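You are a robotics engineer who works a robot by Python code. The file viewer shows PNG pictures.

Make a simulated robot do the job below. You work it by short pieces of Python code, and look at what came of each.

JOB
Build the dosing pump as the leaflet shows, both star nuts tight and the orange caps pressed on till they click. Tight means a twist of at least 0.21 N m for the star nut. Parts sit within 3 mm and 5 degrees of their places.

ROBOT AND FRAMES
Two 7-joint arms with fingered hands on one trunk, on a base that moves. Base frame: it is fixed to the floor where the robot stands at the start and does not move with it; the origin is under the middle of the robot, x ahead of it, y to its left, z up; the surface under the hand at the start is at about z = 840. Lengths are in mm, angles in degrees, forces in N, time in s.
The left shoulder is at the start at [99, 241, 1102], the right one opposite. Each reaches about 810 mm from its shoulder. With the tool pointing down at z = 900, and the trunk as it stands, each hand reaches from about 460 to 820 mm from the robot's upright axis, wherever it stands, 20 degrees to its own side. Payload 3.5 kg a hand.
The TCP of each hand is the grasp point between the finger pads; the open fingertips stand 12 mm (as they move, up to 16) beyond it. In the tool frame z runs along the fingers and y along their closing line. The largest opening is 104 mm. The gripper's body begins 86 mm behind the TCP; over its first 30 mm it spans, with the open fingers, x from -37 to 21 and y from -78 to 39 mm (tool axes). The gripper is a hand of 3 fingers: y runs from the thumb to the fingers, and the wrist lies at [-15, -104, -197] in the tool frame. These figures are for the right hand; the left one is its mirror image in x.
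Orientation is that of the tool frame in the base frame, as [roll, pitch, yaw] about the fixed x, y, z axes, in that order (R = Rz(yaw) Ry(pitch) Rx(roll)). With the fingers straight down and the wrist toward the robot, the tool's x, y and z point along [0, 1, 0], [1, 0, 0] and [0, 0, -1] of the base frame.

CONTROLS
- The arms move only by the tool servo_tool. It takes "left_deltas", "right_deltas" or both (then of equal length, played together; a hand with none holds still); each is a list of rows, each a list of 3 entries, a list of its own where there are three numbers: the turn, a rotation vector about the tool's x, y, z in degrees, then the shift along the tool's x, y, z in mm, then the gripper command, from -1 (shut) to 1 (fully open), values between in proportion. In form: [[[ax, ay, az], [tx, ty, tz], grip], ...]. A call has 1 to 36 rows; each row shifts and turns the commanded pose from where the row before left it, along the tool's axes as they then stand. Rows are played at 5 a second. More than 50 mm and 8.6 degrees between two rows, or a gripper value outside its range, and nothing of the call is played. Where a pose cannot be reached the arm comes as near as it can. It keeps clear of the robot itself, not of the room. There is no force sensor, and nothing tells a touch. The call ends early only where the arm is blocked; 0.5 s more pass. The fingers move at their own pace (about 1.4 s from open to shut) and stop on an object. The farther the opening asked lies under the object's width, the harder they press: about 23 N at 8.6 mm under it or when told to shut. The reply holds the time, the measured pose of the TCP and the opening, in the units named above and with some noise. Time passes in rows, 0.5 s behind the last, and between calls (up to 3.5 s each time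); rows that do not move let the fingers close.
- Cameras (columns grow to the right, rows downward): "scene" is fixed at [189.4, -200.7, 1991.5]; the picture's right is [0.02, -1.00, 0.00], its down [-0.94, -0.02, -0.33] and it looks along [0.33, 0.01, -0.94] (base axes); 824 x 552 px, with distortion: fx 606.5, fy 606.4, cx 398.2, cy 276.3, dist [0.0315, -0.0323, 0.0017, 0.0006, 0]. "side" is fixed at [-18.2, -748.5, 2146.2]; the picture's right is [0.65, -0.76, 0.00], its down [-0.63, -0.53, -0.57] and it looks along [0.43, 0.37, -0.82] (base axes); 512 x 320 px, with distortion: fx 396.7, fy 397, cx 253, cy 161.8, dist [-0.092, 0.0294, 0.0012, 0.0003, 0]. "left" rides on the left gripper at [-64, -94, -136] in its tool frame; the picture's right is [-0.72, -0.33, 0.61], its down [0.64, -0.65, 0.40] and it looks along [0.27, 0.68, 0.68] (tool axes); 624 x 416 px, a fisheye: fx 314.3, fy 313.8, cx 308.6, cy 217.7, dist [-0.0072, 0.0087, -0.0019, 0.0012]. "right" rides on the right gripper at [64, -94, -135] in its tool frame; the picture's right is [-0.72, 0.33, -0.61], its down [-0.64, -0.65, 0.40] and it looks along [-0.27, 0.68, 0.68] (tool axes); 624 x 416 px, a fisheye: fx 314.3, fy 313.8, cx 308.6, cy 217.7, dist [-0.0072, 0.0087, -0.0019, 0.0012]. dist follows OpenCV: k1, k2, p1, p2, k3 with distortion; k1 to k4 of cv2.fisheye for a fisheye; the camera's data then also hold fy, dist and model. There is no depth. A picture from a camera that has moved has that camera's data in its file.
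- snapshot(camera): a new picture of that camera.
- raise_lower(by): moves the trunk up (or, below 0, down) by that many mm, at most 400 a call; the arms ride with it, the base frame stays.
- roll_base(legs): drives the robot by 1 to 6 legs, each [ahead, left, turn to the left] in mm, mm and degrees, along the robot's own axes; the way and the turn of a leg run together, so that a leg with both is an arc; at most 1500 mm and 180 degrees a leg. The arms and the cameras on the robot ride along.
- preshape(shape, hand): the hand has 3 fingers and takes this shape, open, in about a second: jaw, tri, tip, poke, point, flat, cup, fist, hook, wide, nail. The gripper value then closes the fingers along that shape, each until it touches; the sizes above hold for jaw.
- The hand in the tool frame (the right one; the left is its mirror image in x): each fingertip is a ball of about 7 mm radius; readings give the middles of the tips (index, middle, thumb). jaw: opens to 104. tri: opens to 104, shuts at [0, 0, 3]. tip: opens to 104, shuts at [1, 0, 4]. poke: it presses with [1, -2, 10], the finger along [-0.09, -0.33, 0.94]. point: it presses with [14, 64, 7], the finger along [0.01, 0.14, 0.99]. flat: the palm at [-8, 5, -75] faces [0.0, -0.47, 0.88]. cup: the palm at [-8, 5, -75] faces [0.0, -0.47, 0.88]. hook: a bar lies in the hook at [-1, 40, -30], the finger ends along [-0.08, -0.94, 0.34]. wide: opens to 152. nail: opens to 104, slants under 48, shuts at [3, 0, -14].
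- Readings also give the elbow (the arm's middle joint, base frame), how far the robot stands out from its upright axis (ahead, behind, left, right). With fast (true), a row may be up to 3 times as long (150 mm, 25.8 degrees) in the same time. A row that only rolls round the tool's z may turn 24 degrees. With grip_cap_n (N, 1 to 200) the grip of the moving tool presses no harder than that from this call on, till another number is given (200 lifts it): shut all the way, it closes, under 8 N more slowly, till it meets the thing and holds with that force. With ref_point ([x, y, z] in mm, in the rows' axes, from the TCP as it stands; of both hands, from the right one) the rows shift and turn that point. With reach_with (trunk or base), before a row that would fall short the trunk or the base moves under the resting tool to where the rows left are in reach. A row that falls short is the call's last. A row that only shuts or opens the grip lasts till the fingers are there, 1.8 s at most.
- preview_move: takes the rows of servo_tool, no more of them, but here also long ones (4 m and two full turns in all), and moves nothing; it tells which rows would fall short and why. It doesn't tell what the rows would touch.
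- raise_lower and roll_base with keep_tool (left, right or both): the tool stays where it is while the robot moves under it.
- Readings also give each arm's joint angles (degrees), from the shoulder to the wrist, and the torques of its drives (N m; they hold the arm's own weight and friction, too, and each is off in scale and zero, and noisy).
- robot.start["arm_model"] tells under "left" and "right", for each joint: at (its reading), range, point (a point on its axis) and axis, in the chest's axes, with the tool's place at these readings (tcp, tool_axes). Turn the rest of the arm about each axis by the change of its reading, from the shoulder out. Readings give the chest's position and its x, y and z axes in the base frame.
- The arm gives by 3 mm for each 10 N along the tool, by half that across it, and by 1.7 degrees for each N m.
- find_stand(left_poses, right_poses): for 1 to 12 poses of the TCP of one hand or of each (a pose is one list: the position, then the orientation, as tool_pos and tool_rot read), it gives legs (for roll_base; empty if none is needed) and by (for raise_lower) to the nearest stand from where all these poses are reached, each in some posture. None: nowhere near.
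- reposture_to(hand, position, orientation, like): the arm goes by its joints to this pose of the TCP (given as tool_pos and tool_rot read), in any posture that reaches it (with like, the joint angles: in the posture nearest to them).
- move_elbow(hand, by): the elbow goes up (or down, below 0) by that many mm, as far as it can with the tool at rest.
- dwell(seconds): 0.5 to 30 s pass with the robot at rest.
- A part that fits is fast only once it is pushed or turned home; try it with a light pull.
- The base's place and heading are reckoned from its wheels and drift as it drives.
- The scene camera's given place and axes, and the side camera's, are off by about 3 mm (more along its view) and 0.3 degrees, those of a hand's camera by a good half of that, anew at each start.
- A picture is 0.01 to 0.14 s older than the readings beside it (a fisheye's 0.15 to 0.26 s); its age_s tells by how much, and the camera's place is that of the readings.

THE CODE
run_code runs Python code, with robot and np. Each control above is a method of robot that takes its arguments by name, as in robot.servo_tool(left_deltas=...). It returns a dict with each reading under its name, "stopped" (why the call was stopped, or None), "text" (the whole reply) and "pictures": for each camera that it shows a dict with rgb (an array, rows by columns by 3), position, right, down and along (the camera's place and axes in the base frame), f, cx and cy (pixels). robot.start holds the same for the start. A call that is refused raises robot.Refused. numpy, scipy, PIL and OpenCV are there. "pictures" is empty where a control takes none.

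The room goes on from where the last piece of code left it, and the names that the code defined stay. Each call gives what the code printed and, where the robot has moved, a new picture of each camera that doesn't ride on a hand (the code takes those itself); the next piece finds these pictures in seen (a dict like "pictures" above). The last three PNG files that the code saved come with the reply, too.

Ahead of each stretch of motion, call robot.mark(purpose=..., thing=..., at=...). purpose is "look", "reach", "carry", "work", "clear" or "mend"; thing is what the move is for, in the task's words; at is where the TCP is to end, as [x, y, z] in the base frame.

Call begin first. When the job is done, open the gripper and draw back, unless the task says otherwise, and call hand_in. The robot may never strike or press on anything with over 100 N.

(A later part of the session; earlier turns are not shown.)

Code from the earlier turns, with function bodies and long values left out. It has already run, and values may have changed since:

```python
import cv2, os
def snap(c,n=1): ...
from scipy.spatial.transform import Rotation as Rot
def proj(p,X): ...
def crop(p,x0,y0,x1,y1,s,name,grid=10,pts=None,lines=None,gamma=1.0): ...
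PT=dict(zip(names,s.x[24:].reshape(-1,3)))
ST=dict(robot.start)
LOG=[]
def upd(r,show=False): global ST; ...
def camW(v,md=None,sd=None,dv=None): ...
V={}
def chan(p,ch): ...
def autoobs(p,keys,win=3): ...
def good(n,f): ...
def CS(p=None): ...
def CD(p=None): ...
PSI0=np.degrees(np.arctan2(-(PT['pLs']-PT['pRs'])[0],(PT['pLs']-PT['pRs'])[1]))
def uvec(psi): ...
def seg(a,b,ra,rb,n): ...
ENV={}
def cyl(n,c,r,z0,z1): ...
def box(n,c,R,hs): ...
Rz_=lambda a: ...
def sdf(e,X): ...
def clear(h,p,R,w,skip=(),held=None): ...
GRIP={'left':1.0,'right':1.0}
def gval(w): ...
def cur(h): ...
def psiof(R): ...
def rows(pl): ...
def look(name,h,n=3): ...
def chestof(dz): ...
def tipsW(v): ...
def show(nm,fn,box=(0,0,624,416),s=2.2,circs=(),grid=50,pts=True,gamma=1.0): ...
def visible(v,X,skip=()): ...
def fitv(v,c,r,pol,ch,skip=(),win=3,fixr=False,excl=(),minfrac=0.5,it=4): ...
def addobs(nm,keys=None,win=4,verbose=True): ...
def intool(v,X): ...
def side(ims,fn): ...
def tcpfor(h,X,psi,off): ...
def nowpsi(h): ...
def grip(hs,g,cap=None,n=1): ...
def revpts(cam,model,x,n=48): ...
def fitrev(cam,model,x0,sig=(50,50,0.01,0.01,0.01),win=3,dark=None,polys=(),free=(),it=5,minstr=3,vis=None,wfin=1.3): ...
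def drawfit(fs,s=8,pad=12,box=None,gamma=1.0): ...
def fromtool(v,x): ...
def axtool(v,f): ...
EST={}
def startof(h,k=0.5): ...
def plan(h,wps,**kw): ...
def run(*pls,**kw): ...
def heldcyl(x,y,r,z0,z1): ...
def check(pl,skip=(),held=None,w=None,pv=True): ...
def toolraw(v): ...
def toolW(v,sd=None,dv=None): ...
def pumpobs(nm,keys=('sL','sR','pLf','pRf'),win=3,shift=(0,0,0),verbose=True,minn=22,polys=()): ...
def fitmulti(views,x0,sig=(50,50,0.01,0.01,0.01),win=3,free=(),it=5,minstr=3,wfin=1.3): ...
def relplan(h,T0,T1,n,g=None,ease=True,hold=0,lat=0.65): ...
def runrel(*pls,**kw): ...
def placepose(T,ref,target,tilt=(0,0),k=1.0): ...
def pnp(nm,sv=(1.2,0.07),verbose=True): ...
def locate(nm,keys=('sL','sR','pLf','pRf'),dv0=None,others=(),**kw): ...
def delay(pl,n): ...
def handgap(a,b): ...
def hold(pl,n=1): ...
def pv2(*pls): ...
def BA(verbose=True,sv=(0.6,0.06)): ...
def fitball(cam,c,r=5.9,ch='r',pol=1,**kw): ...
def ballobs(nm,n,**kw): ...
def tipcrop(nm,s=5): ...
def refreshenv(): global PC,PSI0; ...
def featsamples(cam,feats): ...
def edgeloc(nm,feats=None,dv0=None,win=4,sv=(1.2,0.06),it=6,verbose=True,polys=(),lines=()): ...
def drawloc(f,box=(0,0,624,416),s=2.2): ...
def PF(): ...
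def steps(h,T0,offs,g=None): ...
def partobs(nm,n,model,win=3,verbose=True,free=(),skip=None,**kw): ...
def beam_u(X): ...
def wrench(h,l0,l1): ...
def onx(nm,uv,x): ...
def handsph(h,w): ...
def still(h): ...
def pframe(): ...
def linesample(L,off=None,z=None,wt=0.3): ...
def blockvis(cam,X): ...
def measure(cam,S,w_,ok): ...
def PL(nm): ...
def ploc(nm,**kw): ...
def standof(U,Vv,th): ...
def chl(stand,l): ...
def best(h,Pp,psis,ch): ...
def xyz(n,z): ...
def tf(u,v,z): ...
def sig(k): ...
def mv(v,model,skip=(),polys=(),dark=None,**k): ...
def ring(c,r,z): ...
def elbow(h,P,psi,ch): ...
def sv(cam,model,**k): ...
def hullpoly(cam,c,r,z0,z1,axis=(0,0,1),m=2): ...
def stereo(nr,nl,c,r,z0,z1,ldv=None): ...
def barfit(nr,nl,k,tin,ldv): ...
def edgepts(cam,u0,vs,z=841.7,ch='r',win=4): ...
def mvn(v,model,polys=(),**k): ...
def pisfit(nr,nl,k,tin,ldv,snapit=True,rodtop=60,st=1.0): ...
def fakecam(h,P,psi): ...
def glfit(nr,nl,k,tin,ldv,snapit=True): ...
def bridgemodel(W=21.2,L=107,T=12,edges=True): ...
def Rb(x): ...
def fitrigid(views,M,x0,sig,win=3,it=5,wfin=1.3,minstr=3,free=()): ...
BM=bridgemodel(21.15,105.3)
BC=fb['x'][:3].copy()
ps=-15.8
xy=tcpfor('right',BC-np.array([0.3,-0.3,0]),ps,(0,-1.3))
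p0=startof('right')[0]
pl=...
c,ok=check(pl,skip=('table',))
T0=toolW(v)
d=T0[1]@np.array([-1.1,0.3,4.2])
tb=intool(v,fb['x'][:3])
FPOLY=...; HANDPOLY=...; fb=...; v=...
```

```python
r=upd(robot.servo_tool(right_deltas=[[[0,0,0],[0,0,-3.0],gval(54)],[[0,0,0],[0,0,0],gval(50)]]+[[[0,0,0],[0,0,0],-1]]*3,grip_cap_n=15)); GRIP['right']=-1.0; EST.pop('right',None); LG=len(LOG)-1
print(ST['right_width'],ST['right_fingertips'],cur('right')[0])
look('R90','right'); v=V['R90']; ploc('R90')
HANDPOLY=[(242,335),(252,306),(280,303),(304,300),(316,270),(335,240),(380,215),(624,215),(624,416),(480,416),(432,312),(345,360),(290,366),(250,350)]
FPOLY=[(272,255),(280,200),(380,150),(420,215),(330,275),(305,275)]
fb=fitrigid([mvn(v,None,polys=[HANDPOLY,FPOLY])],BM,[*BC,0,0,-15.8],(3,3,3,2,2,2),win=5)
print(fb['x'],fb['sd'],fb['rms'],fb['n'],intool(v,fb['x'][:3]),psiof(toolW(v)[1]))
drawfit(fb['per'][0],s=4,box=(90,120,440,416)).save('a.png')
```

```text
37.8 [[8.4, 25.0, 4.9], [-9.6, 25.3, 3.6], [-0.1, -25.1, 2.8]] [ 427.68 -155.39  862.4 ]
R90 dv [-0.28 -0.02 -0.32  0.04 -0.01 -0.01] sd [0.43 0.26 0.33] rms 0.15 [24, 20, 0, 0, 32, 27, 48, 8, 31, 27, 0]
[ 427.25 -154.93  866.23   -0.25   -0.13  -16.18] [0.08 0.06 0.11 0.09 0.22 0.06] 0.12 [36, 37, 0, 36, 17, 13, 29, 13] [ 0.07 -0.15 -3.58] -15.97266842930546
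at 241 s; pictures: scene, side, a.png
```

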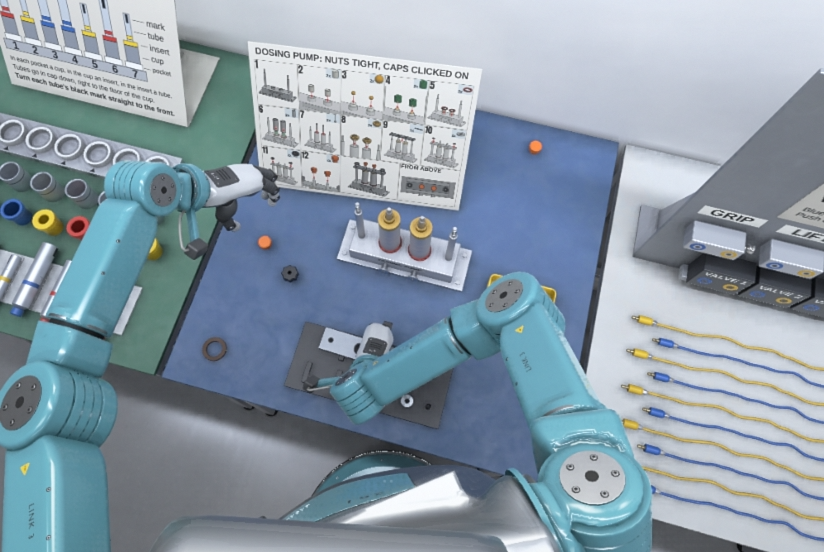

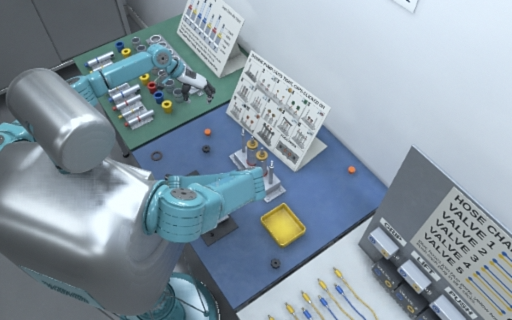

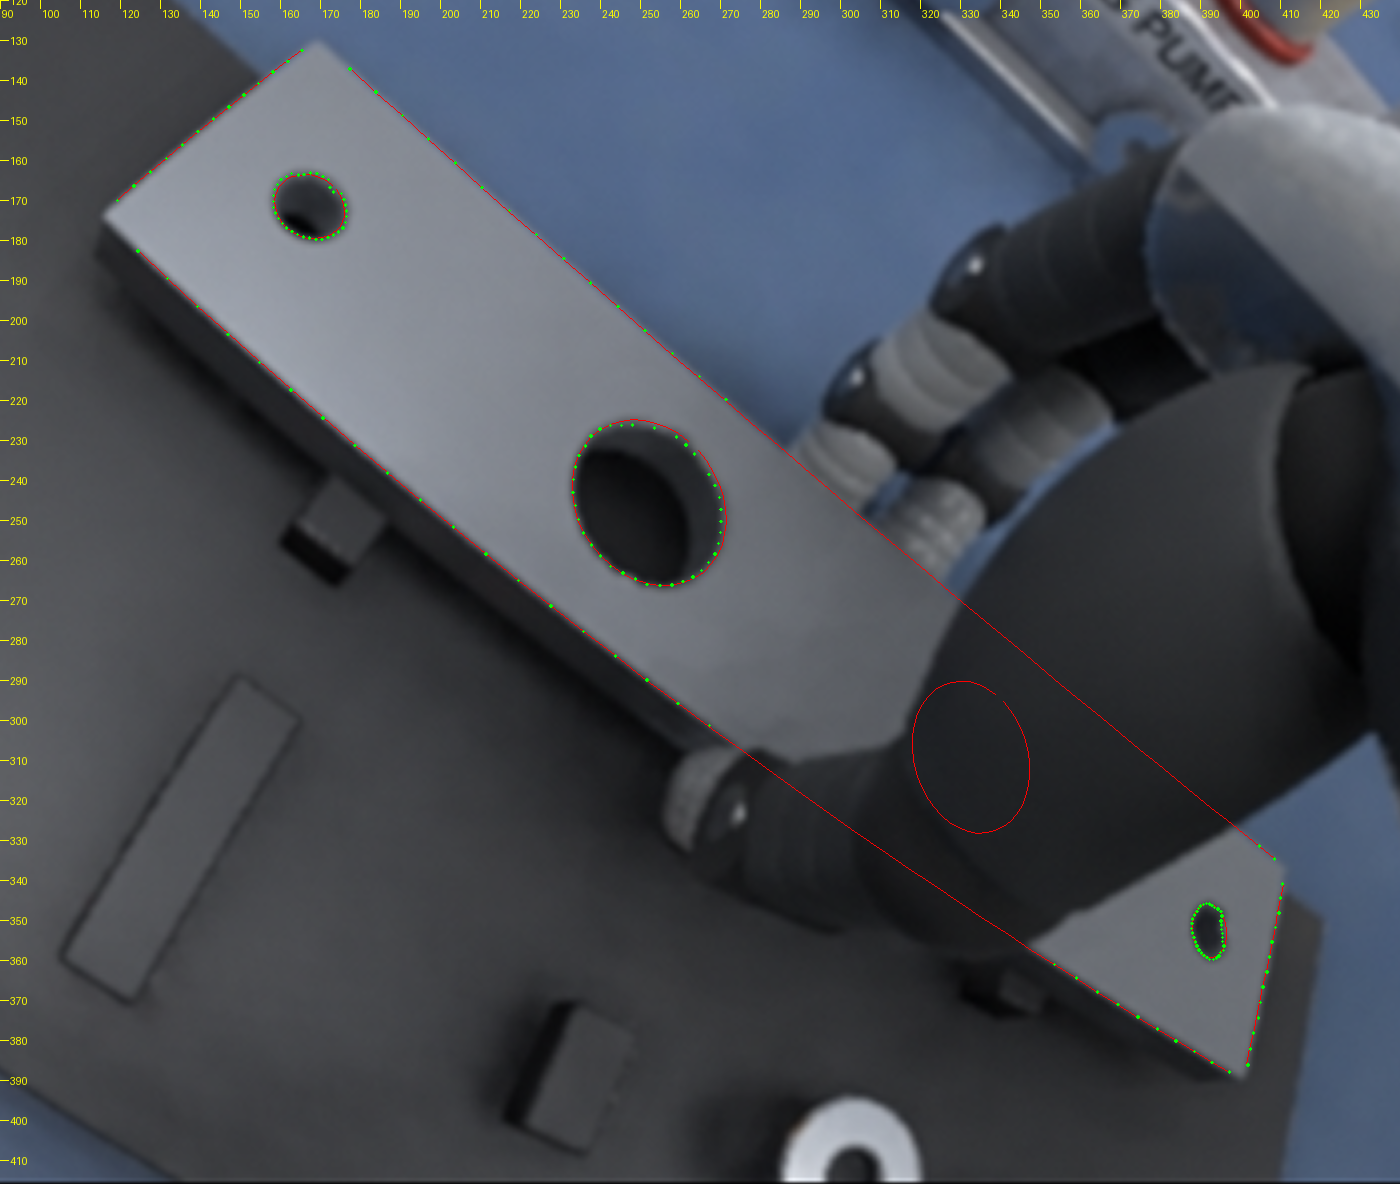

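```python
ENV.pop('bridge',None)
HBR=np.array([(x,y,1.7,5.3) for x in np.linspace(-100,100,21) for y in (-16,0,16)])
STUD={'L':(PT['pLf']+PT['pLt'])/2,'R':(PT['pRf']+PT['pRt'])/2}
MID=(STUD['L']+STUD['R'])/2; print(MID,PSI0,PT['pLt'],PT['pLs'],PT['pRt'],PT['pRs'])
ps=PSI0+0.2; xy=MID[:2]+np.array([-0.5,0.6]); p0=startof('right')[0]
pl=plan('right',[(p0[0]+1,p0[1],900,-15.8),(470,-166,1000,-15.4),(560,-188,1073,-14.8),(xy[0]-10,xy[1]+2.5,1074,ps),(xy[0],xy[1],1061,ps)],vmax=32,acc=9)
c,ok=check(pl,held=HBR,w=38,skip=('table','rib1','rib2'))
def brfit(nr,nl,tin,ldv,snapit=True,yaw0=None,polys=()):
    if snapit: look(nr,'right'); look(nl,'left')
    vr,vl=V[nr],V[nl]; p,R=toolW(vr); c0=fromtool(vr,tin); y0=psiof(R) if yaw0 is None else yaw0
    def hp(v): 
        X=np.array([[a,b,z] for a in(-24,0,24) for b in np.linspace(-108,108,13) for z in(2,-13)])@Rz_(y0).T+c0; u=proj(camW(v),X).astype(np.float32); u=u.reshape(3,13,2,2)
        return [cv2.convexHull(u[:,i:i+2].reshape(-1,2)).reshape(-1,2) for i in range(12)]
    ploc(nr,polys=hp(vr)); ploc(nl,polys=hp(vl),dv0=ldv)
    def visl(X):
        o=camW(vl)['position']; p,R=toolW(vr); S=handsph('right',38); C=S[:,:3]@R.T+p; D=X-o; L=np.linalg.norm(D,axis=1); D=D/L[:,None]
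        t=np.clip((C-o)@D.T,0,L[None,:]); return (np.linalg.norm((C-o)[:,None]-t[...,None]*D[None],axis=2)-S[:,3:4]).min(0)>2
    f=fitrigid([mvn(vr,None,polys=[HANDPOLY,FPOLY]+list(polys)),dict(cam=camW(vl),vis=visl)],BM,[*fromtool(vr,tin),0,0,y0],(3,3,3,3,3,3),win=5,it=6)
    hl=f['x'][:3]+f['R']@[0,88,-10.5]; hr=f['x'][:3]+f['R']@[0,-88,-10.5]
    print('x',f['x'],f['sd'],f['rms'],f['n']); print('tool',intool(vr,f['x'][:3]),'yaw-tool',f['x'][5]-psiof(toolW(vr)[1]),'holeL',hl-np.r_[STUD['L'][:2],1031],'holeR',hr-np.r_[STUD['R'][:2],1031])
    side([drawfit(f['per'][0],s=3,box=(90,110,440,416)),drawfit(f['per'][1],s=5,box=(320,0,470,180))],'a.png')
    return vr,vl,f
if c>7 and ok:
    robot.mark(purpose="carry",thing="bridge plate",at=[float(xy[0]),float(xy[1]),1008])
    r=run(hold(pl,3)); print(ST['right_fingertips'],ST['right_joint angles'])
    vr,vl,f=brfit('R91','L91',(0,-0.2,-3.4),V['L80']['dv'])
```

```text
[ 635.94 -206.98  961.09] -14.404372960355547 [ 657.64 -121.66 1030.88] [ 657.16 -121.55 1000.75] [ 614.06 -292.04 1030.89] [ 613.23 -292.41 1000.76]
right 15 rows; clearance [(10.0, 'rodL', 15.0, 82), (10.0, 'rodR', 15.0, 64), (22.0, 'pLst', 15.0, 100), (23.2, 'rrib2', 0.0, 87)] every row is in reach
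right at [ 635.43 -205.78 1062.3 ] err [-0.   0.6  1.3] rot [179.6, 0.0, 75.6] w 38.0 t 245.0
[[8.4, 25.0, 4.9], [-9.6, 25.3, 3.6], [-0.1, -25.1, 2.8]] [78.6, 41.2, -98.3, 97.9, 40.2, -81.8, 104.2]
R91 dv [-0.03 -0.74 -0.    0.02 -0.02 -0.14] sd [0.17 0.16 0.3 ] rms 0.15 [24, 20, 22, 24, 85, 62, 66, 18, 54, 27, 19]
L91 dv [ 0.62  0.48  0.56  0.03 -0.01 -0.08] sd [0.39 0.35 0.63] rms 0.15 [24, 19, 24, 24, 94, 100, 66, 16, 56, 27, 7]
x [ 635.32 -205.36 1066.08   -0.58    1.17  -14.53] [0.06 0.06 0.08 0.05 0.28 0.05] 0.27 [35, 38, 0, 36, 16, 12, 29, 13, 36, 38, 14, 19, 18, 13, 31, 10]
tool [ 0.09 -0.47 -3.68] yaw-tool 0.020696202076354808 holeL [-0.64  1.55 23.69] holeR [-1.05  1.58 25.47]
at 245 s; pictures: scene, side, a.png
```

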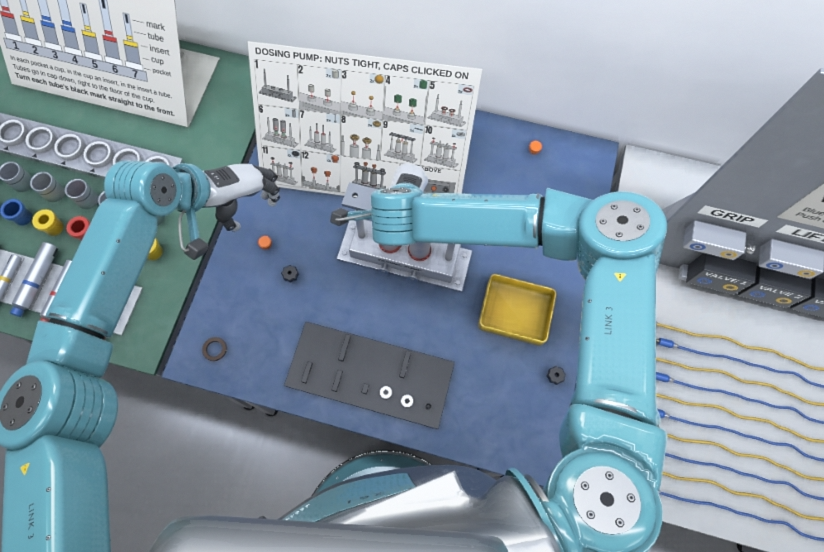

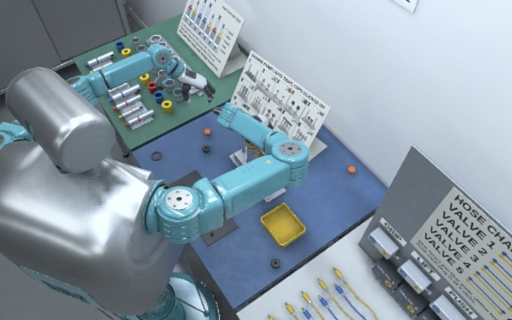

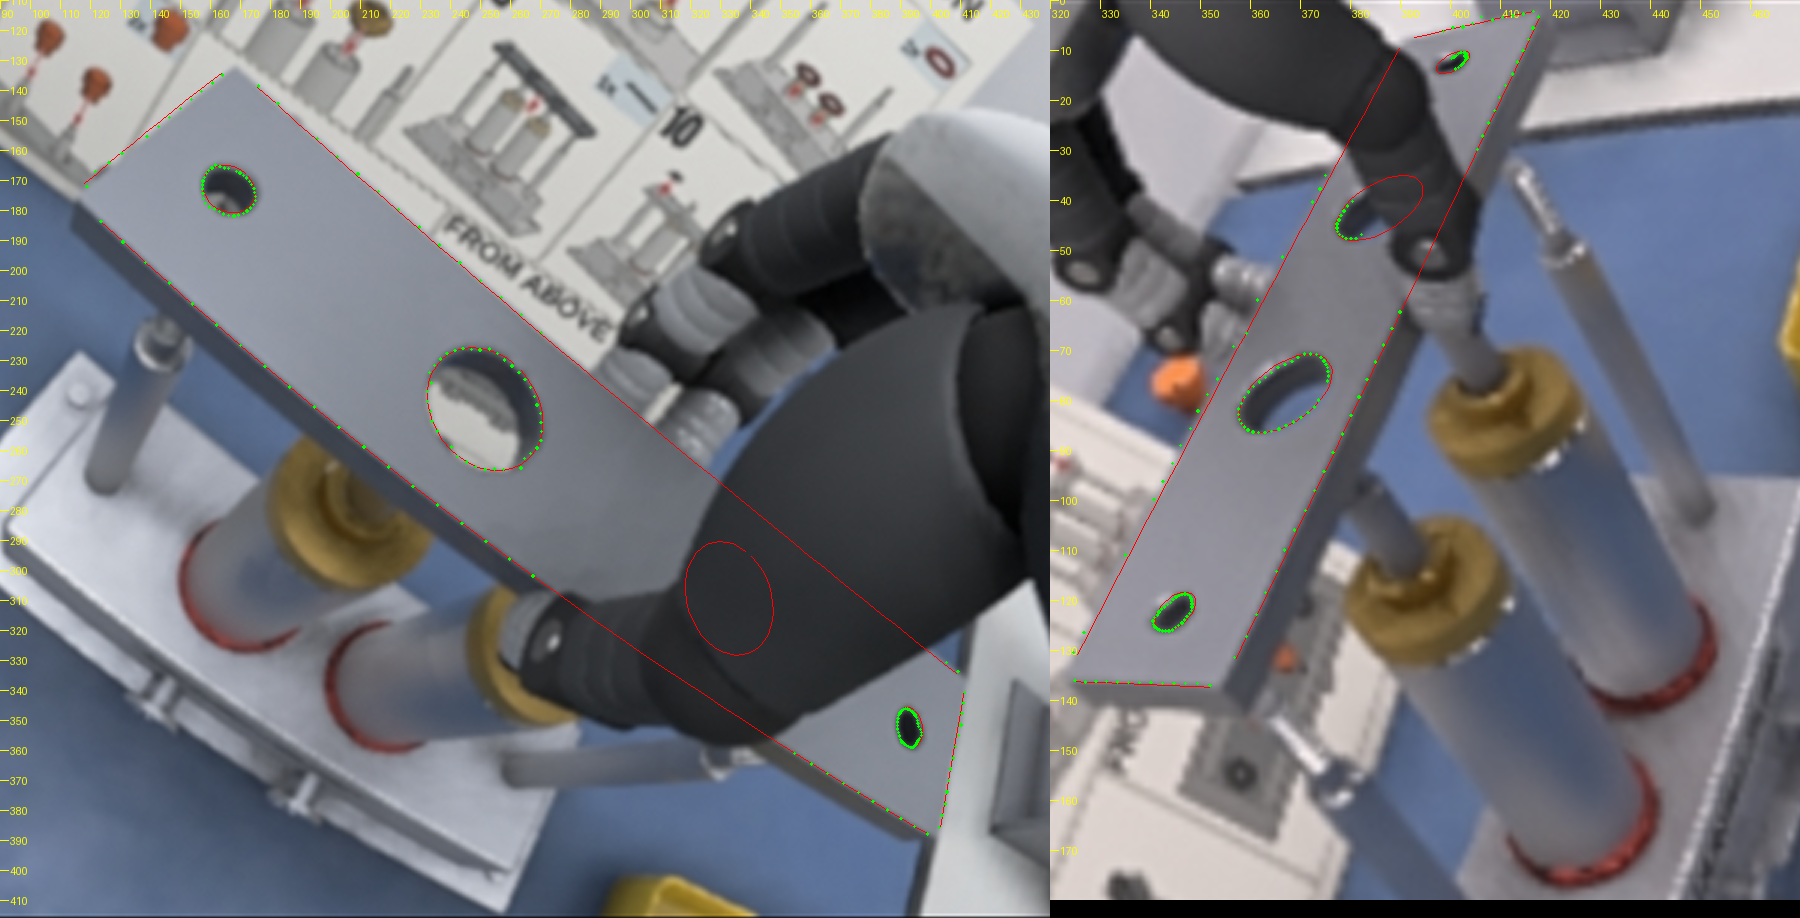

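```python
def brmove(vr,f,dz,k=1.0,ktilt=1.0):
    p,R=toolW(vr); Rt=Rz_(PSI0)@f['R'].T; rv=Rot.from_matrix(Rt).as_rotvec()*[ktilt,ktilt,1]; Q=Rot.from_rotvec(rv*k).as_matrix()
    ref=f['x'][:3]+f['R']@[0,0,-10.5]; tgt=np.r_[ref[:2]+k*(MID[:2]-ref[:2]),1031+dz]
    print('turn',np.degrees(rv),'shift',tgt-ref); return (p,R),(tgt+Q@(p-ref),Q@R)
T0,T1=brmove(vr,f,3.2,ktilt=0.7)
r=runrel(relplan('right',T0,T1,5,hold=2,lat=0.6))
vr,vl,f=brfit('R92','L92',(0,-0.4,-3.6),V['L80']['dv'],polys=[hullpoly(camW(V['R91']),np.zeros(3),0,0,0)] if False else ())
```

```text
turn [ 0.19 -0.9   0.12] shift [  0.85  -1.57 -21.38]
right at [ 635.34 -206.28 1040.9 ] moved [ -0.1  -0.5 -21.4] asked [  0.74  -1.59 -21.37] rot [179.2, -0.2, 76.1] w 38.0 t 246.5
R92 dv [ 0.99 -1.63  0.36 -0.   -0.03 -0.11] sd [0.15 0.14 0.27] rms 0.1 [24, 19, 23, 24, 78, 53, 66, 17, 50, 27, 17]
L92 dv [ 0.54  0.45  0.76  0.02 -0.02 -0.08] sd [0.38 0.33 0.58] rms 0.15 [24, 17, 24, 24, 94, 96, 66, 16, 56, 27, 7]
x [ 636.16 -207.49 1044.69   -0.57    1.37  -14.  ] [0.07 0.07 0.09 0.06 0.28 0.05] 0.24 [36, 37, 0, 36, 9, 11, 30, 13, 36, 40, 14, 13, 21, 12, 29, 8]
tool [-0.05 -0.42 -3.3 ] yaw-tool -0.009430869493684213 holeL [-0.62 -0.36  2.32] holeR [ 0.54 -0.73  4.06]
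at 247 s; pictures: scene, side, a.png
```

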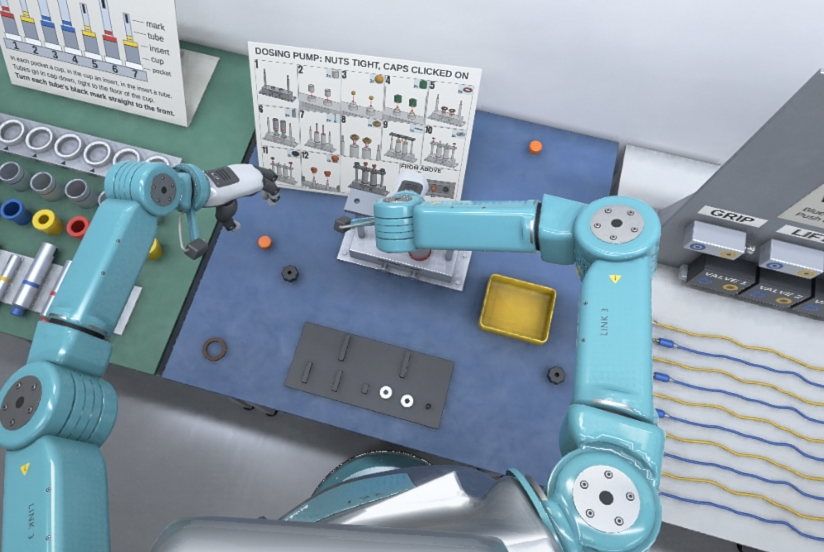

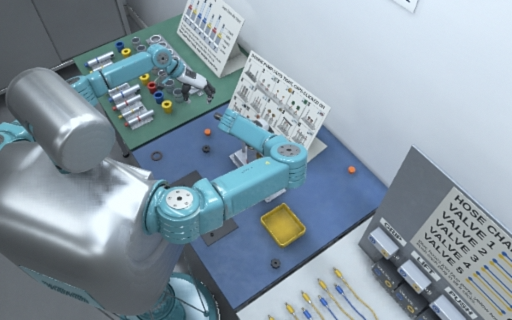

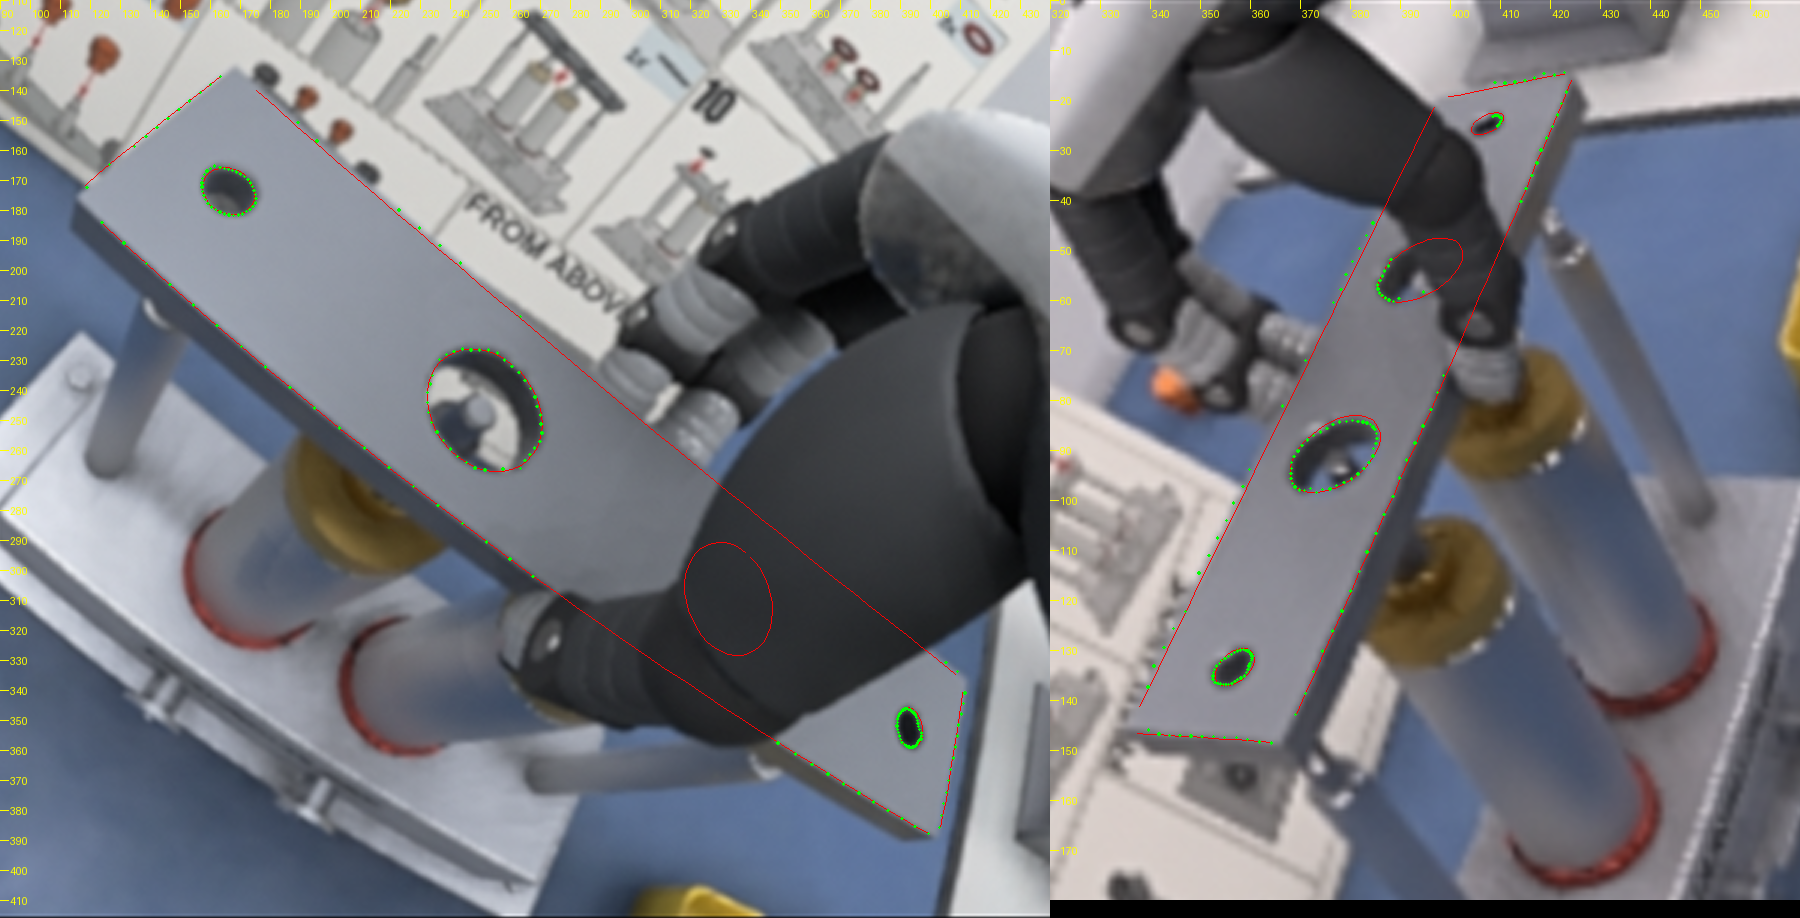

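```python
T0=toolW(vr); Q=Rz_(-0.35); l0=len(LOG)-1
pl=dict(h='right',start=T0,poses=[(T0[0]+np.array([0.05,0.5,z]),Q@T0[1]) for z in (-0.3,-1.2,-2.5,-4,-6,-8,-8,-8)],gs=np.full(8,-1.0))
r=runrel(pl); print(wrench('right',LOG[l0],LOG[-1]))
vr,vl,f=brfit('R93','L93',(0,-0.4,-3.6),V['L80']['dv'])
```

```text
right at [ 635.44 -207.58 1034.2 ] moved [ 0.1 -1.3 -6.7] asked [ 0.05  0.5  -8.  ] rot [179.1, -0.2, 75.5] w 38.0 t 248.2
(array([-1.7 , -0.47,  1.32]), array([ 0.44,  0.5 , -0.22,  0.13,  0.02,  0.  ,  0.05]))
R93 dv [ 1.2  -0.47 -0.57  0.   -0.01 -0.11] sd [0.15 0.13 0.32] rms 0.15 [24, 20, 21, 24, 75, 47, 66, 17, 50, 27, 17]
L93 dv [ 0.73  0.59  0.58  0.03 -0.01 -0.08] sd [0.39 0.35 0.64] rms 0.15 [24, 16, 24, 24, 92, 96, 66, 16, 56, 27, 7]
x [ 636.43 -207.76 1036.99    1.82    0.49  -14.3 ] [0.08 0.07 0.09 0.06 0.29 0.05] 0.28 [36, 40, 0, 23, 11, 12, 29, 13, 36, 39, 14, 15, 24, 12, 30, 9]
tool [-0.47 -0.41 -3.44] yaw-tool 0.20827125301003946 holeL [ 0.36 -0.4  -1.71] holeR [ 0.61 -0.45 -7.31]
at 248 s; pictures: scene, side, a.png
```

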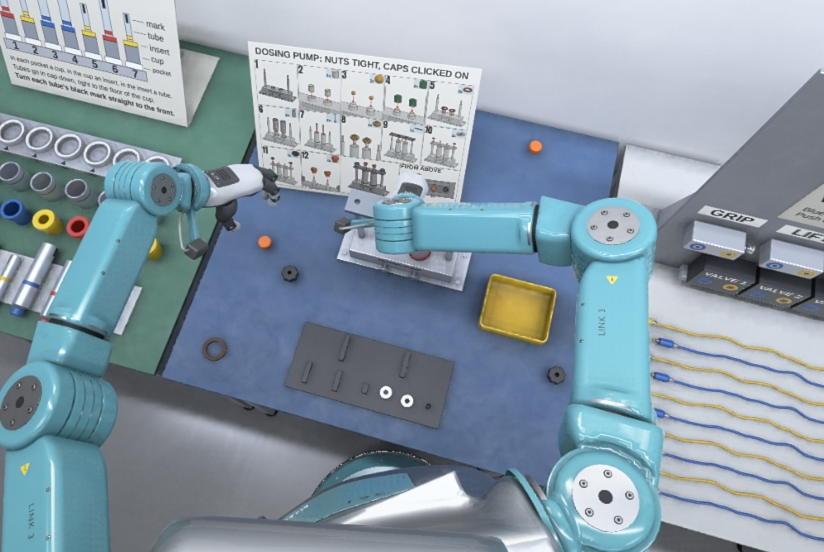

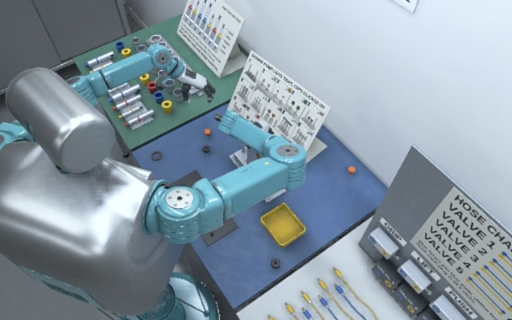

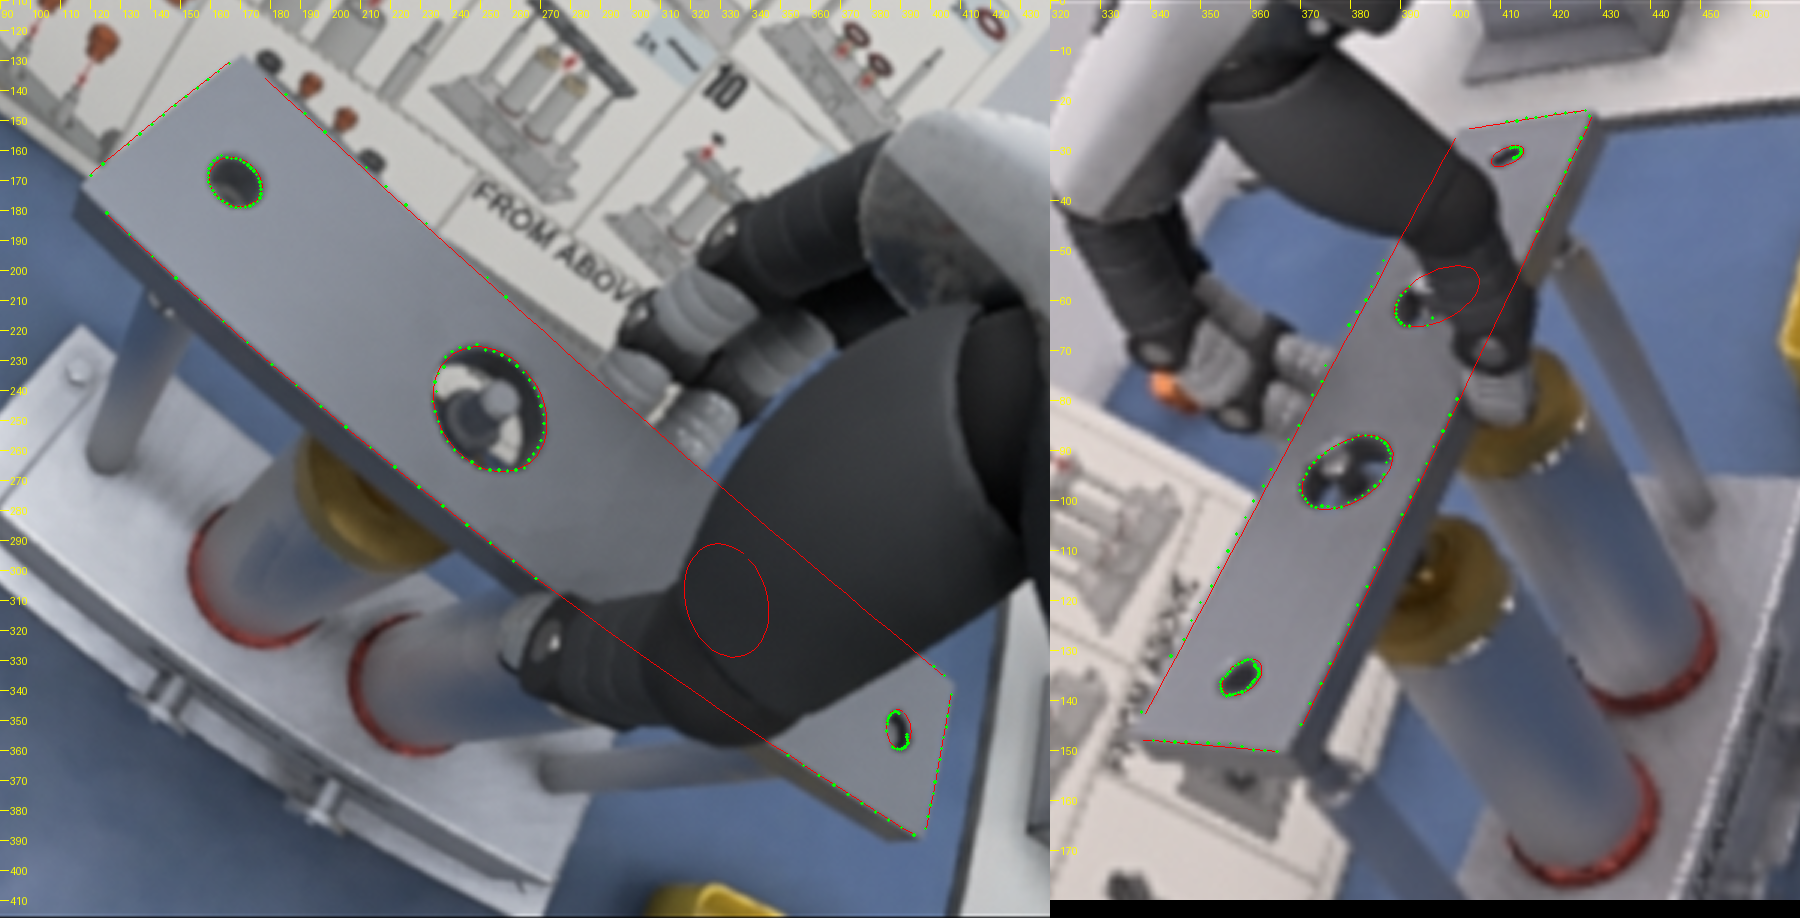

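```python
T0=toolW(vr); l1=len(LOG)-1
r=runrel(steps('right',T0,[(-0.7,0.6,0),(-0.7,0.6,-1),(-0.7,0.6,-2.5),(-0.7,0.6,-4),(-0.7,0.6,-4),(-0.7,0.6,-4)])); print(wrench('right',LOG[l0],LOG[-1]))
vr,vl,f=brfit('R94','L94',(-0.4,-0.4,-3.5),V['L80']['dv'])
```

```text
right at [ 634.94 -206.28 1029.8 ] moved [-0.5  1.3 -4.4] asked [-0.7  0.6 -4. ] rot [179.1, -0.2, 75.5] w 38.0 t 249.5
(array([-0.92, -0.07,  1.47]), array([-0.13,  0.19,  0.07,  0.04,  0.02, -0.02,  0.07]))
R94 dv [ 0.2  -1.17 -0.43 -0.01  0.   -0.09] sd [0.15 0.14 0.31] rms 0.15 [24, 23, 21, 24, 66, 45, 66, 17, 51, 27, 17]
L94 dv [ 0.52  0.67  0.78  0.02 -0.01 -0.07] sd [0.4  0.36 0.66] rms 0.15 [23, 15, 24, 24, 93, 89, 66, 16, 56, 27, 7]
x [ 635.14 -205.96 1033.91   -0.29    0.07  -14.32] [0.07 0.08 0.1  0.06 0.21 0.05] 0.21 [29, 38, 0, 36, 15, 1, 29, 13, 30, 37, 17, 10, 24, 13, 30, 3]
tool [ 0.24 -0.58 -3.84] yaw-tool 0.18527556773606157 holeL [-0.92  1.03 -8.03] holeR [-0.73  0.9  -7.15]
at 250 s; pictures: scene, side, a.png
```

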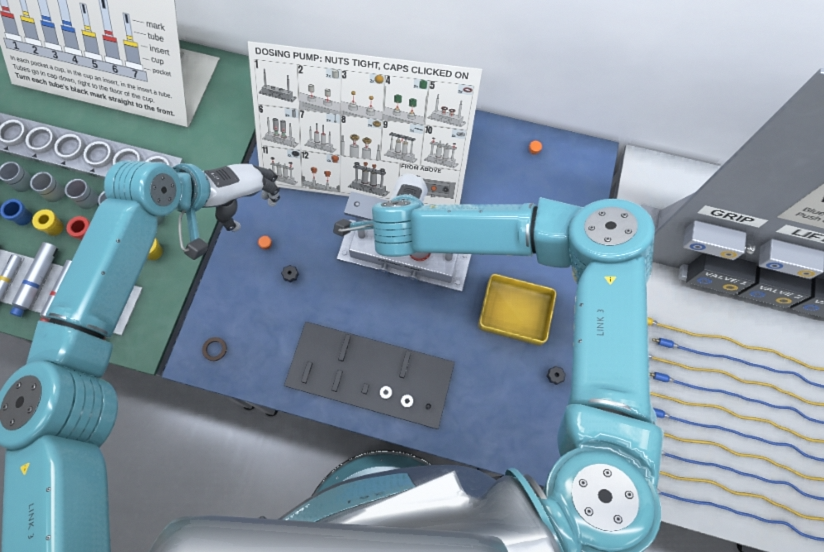

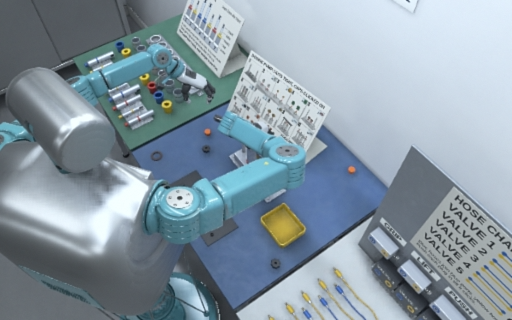

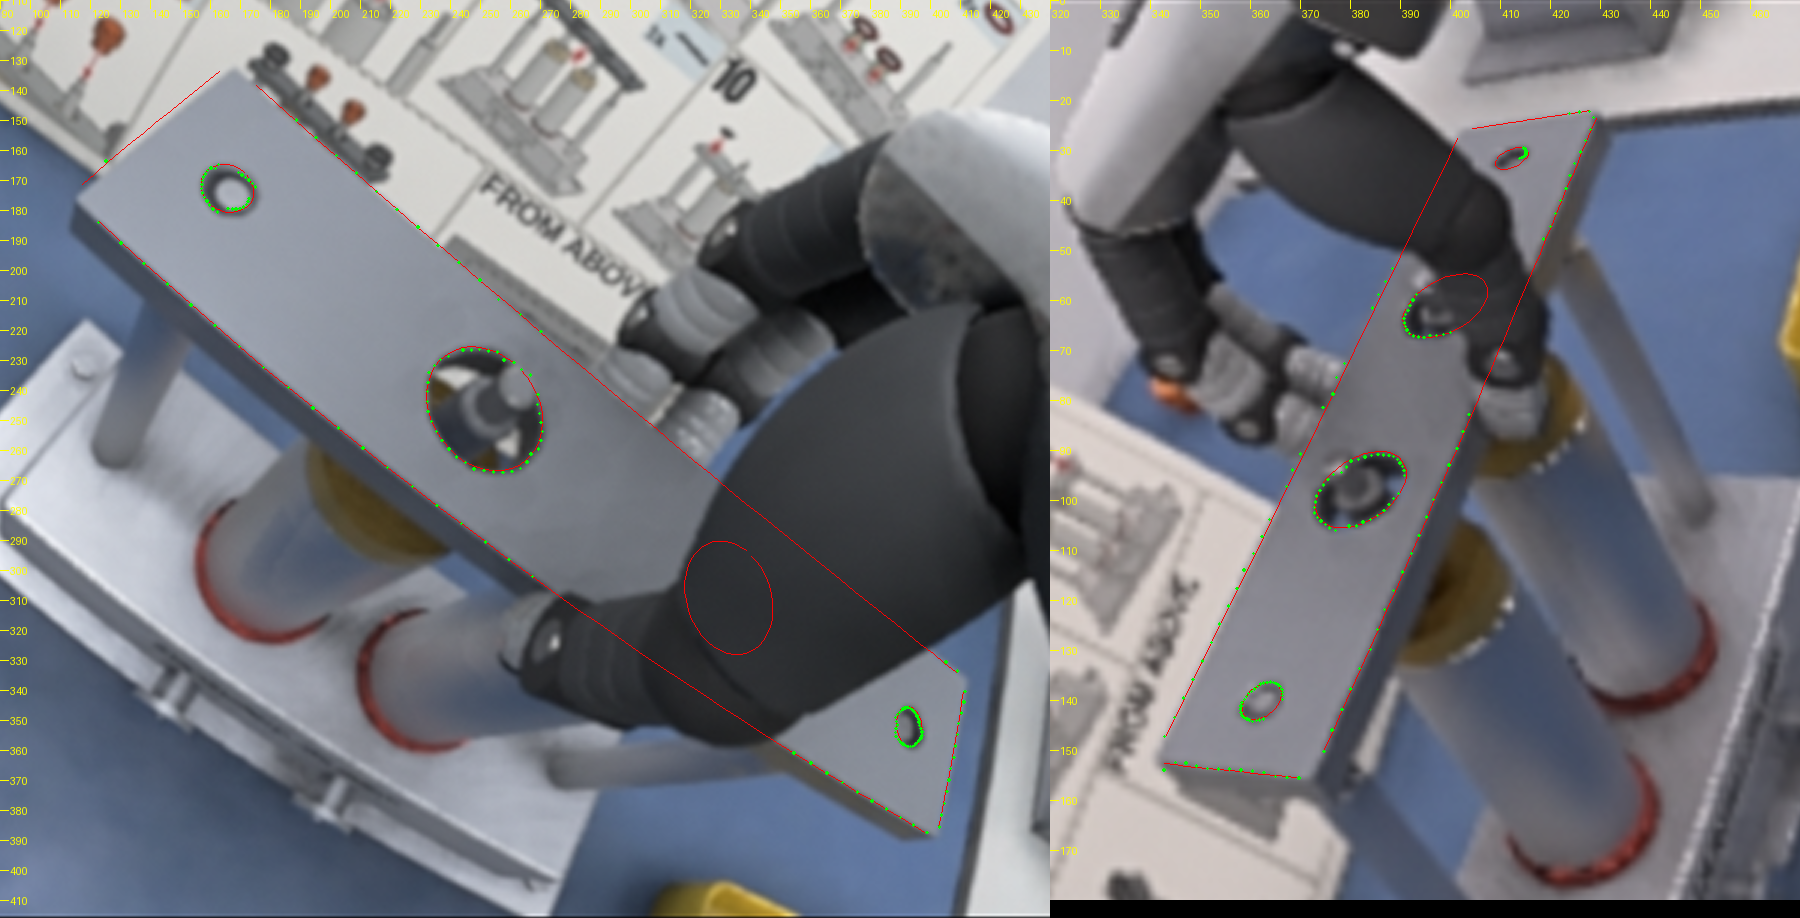

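```python
T0=toolW(vr); l1=len(LOG)-1
r=runrel(steps('right',T0,[(0.4,-0.4,z) for z in (-2,-6,-10,-13,-15.5,-18,-20.5,-22.5,-23.3,-23.3,-23.3)])); print(wrench('right',LOG[l0],LOG[-1]))
vr,vl,f=brfit('R95','L95',(0,-0.4,-3.6),V['L80']['dv'])
```

```text
right at [ 637.13 -205.78 1006.1 ] moved [  2.2   0.5 -23.7] asked [  0.4  -0.4 -23.3] rot [179.1, -0.2, 75.5] w 38.0 t 251.8
(array([-0.52, -0.49,  4.99]), array([ 0.1 , -0.24, -0.05, -0.06,  0.01, -0.02,  0.05]))
R95 dv [ 0.32 -1.24  0.77  0.01 -0.02 -0.13] sd [0.14 0.13 0.29] rms 0.15 [23, 24, 19, 21, 43, 28, 66, 0, 48, 27, 2]
L95 dv [ 0.79  0.26  0.19  0.04 -0.02 -0.08] sd [0.39 0.34 0.6 ] rms 0.2 [23, 13, 24, 24, 67, 64, 66, 15, 56, 27, 7]
x [ 636.75 -207.03 1010.88   -0.13   -0.45  -14.48] [0.07 0.07 0.09 0.07 0.21 0.06] 0.21 [22, 36, 0, 20, 15, 13, 29, 11, 32, 31, 16, 0, 21, 12, 22, 0]
tool [-0.27  0.14 -3.41] yaw-tool 0.08209126098542363 holeL [  1.02  -0.09 -30.81] holeR [  0.75  -0.1  -30.43]
at 252 s; pictures: scene, side, a.png
```

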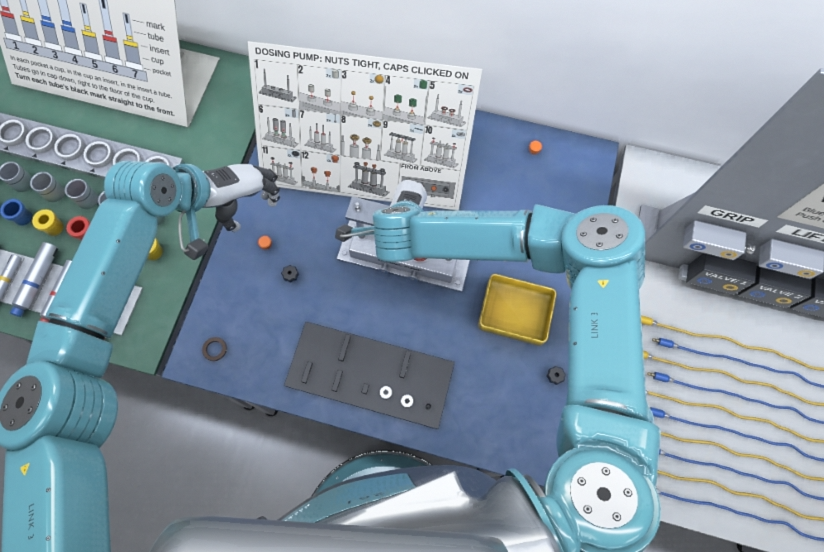

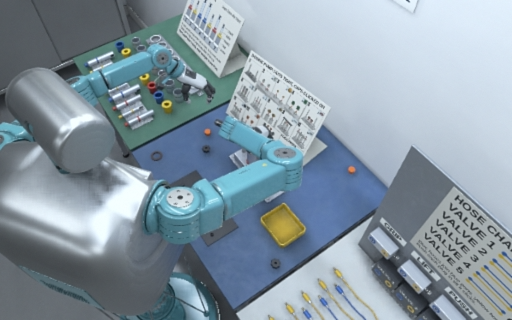

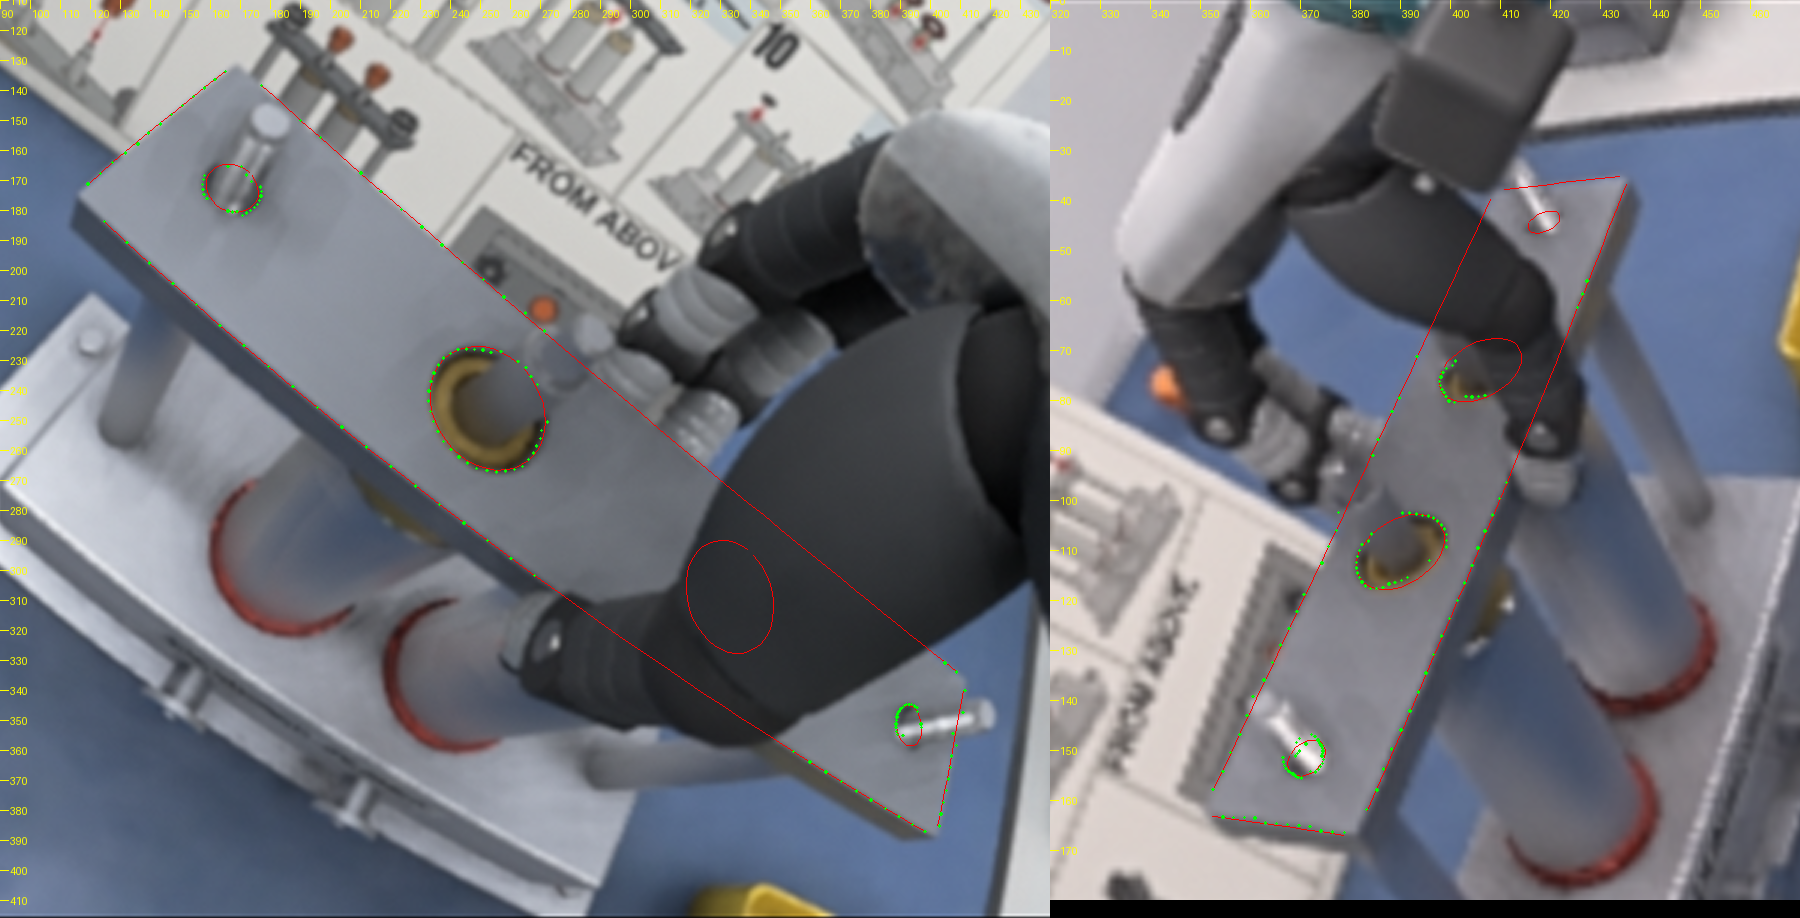

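```python
robot.mark(purpose="clear",thing="bridge plate",at=[637,-206,1065])
r=grip(['right'],gval(58),n=1)
box('bridge',np.r_[MID[:2],1005.8],Rz_(PSI0),(21.2,105.3,5.3))
look('R96','right'); look('L96','left')
cs=CS(snap('scene',8))
WA=[('c',11.2,0,1,'y','all'),('c',4.6,0,-1,'y','all')]
WAo=[('c',11.2,0,1,'y','far'),('c',4.6,0,-1,'y','near'),('c',11.2,-3,1,'y','near')]
for k in('w1','w2'):
    vs=[sv(cs,WA),mvn(V['R82'],WAo)]+([mvn(V['R90'],WA)] if k=='w1' else [])
    f=fitmulti(vs,np.r_[PT[k],0,0],sig=(3,3,1,3,3),win=2.5,free=((0,'r'),(1,'r'),(2,'z')))
    print(k,f['x'],f['ex'],f['sd'],f['rms'],f['n']); globals()['f'+k]=f
side([drawfit(p,s=12,pad=8) for p in fw1['per']+fw2['per'][1:]],'a.png')
```

```text
right w 56.3 [[9.2, 34.6, 3.5], [-8.5, 34.6, 4.0], [-1.1, -36.8, 3.6]] [ 636.53 -205.68 1005.3 ] [179.1, -0.2, 75.5] t 253.2
w1 [ 357.87 -176.2   857.62    2.09   -0.01] [ 0.12 -0.2   2.07] [0.08 0.1  0.09 0.63 0.74 0.1  0.09 0.18] 0.15 [48, 48, 24, 24, 24, 5, 4]
w2 [ 342.98 -215.87  857.67    0.75   -0.82] [ 0.09 -0.41  1.94] [0.09 0.12 0.13 0.69 0.75 0.11 0.12 0.21] 0.2 [48, 48, 24, 24, 24]
at 253 s; pictures: scene, side, a.png
```

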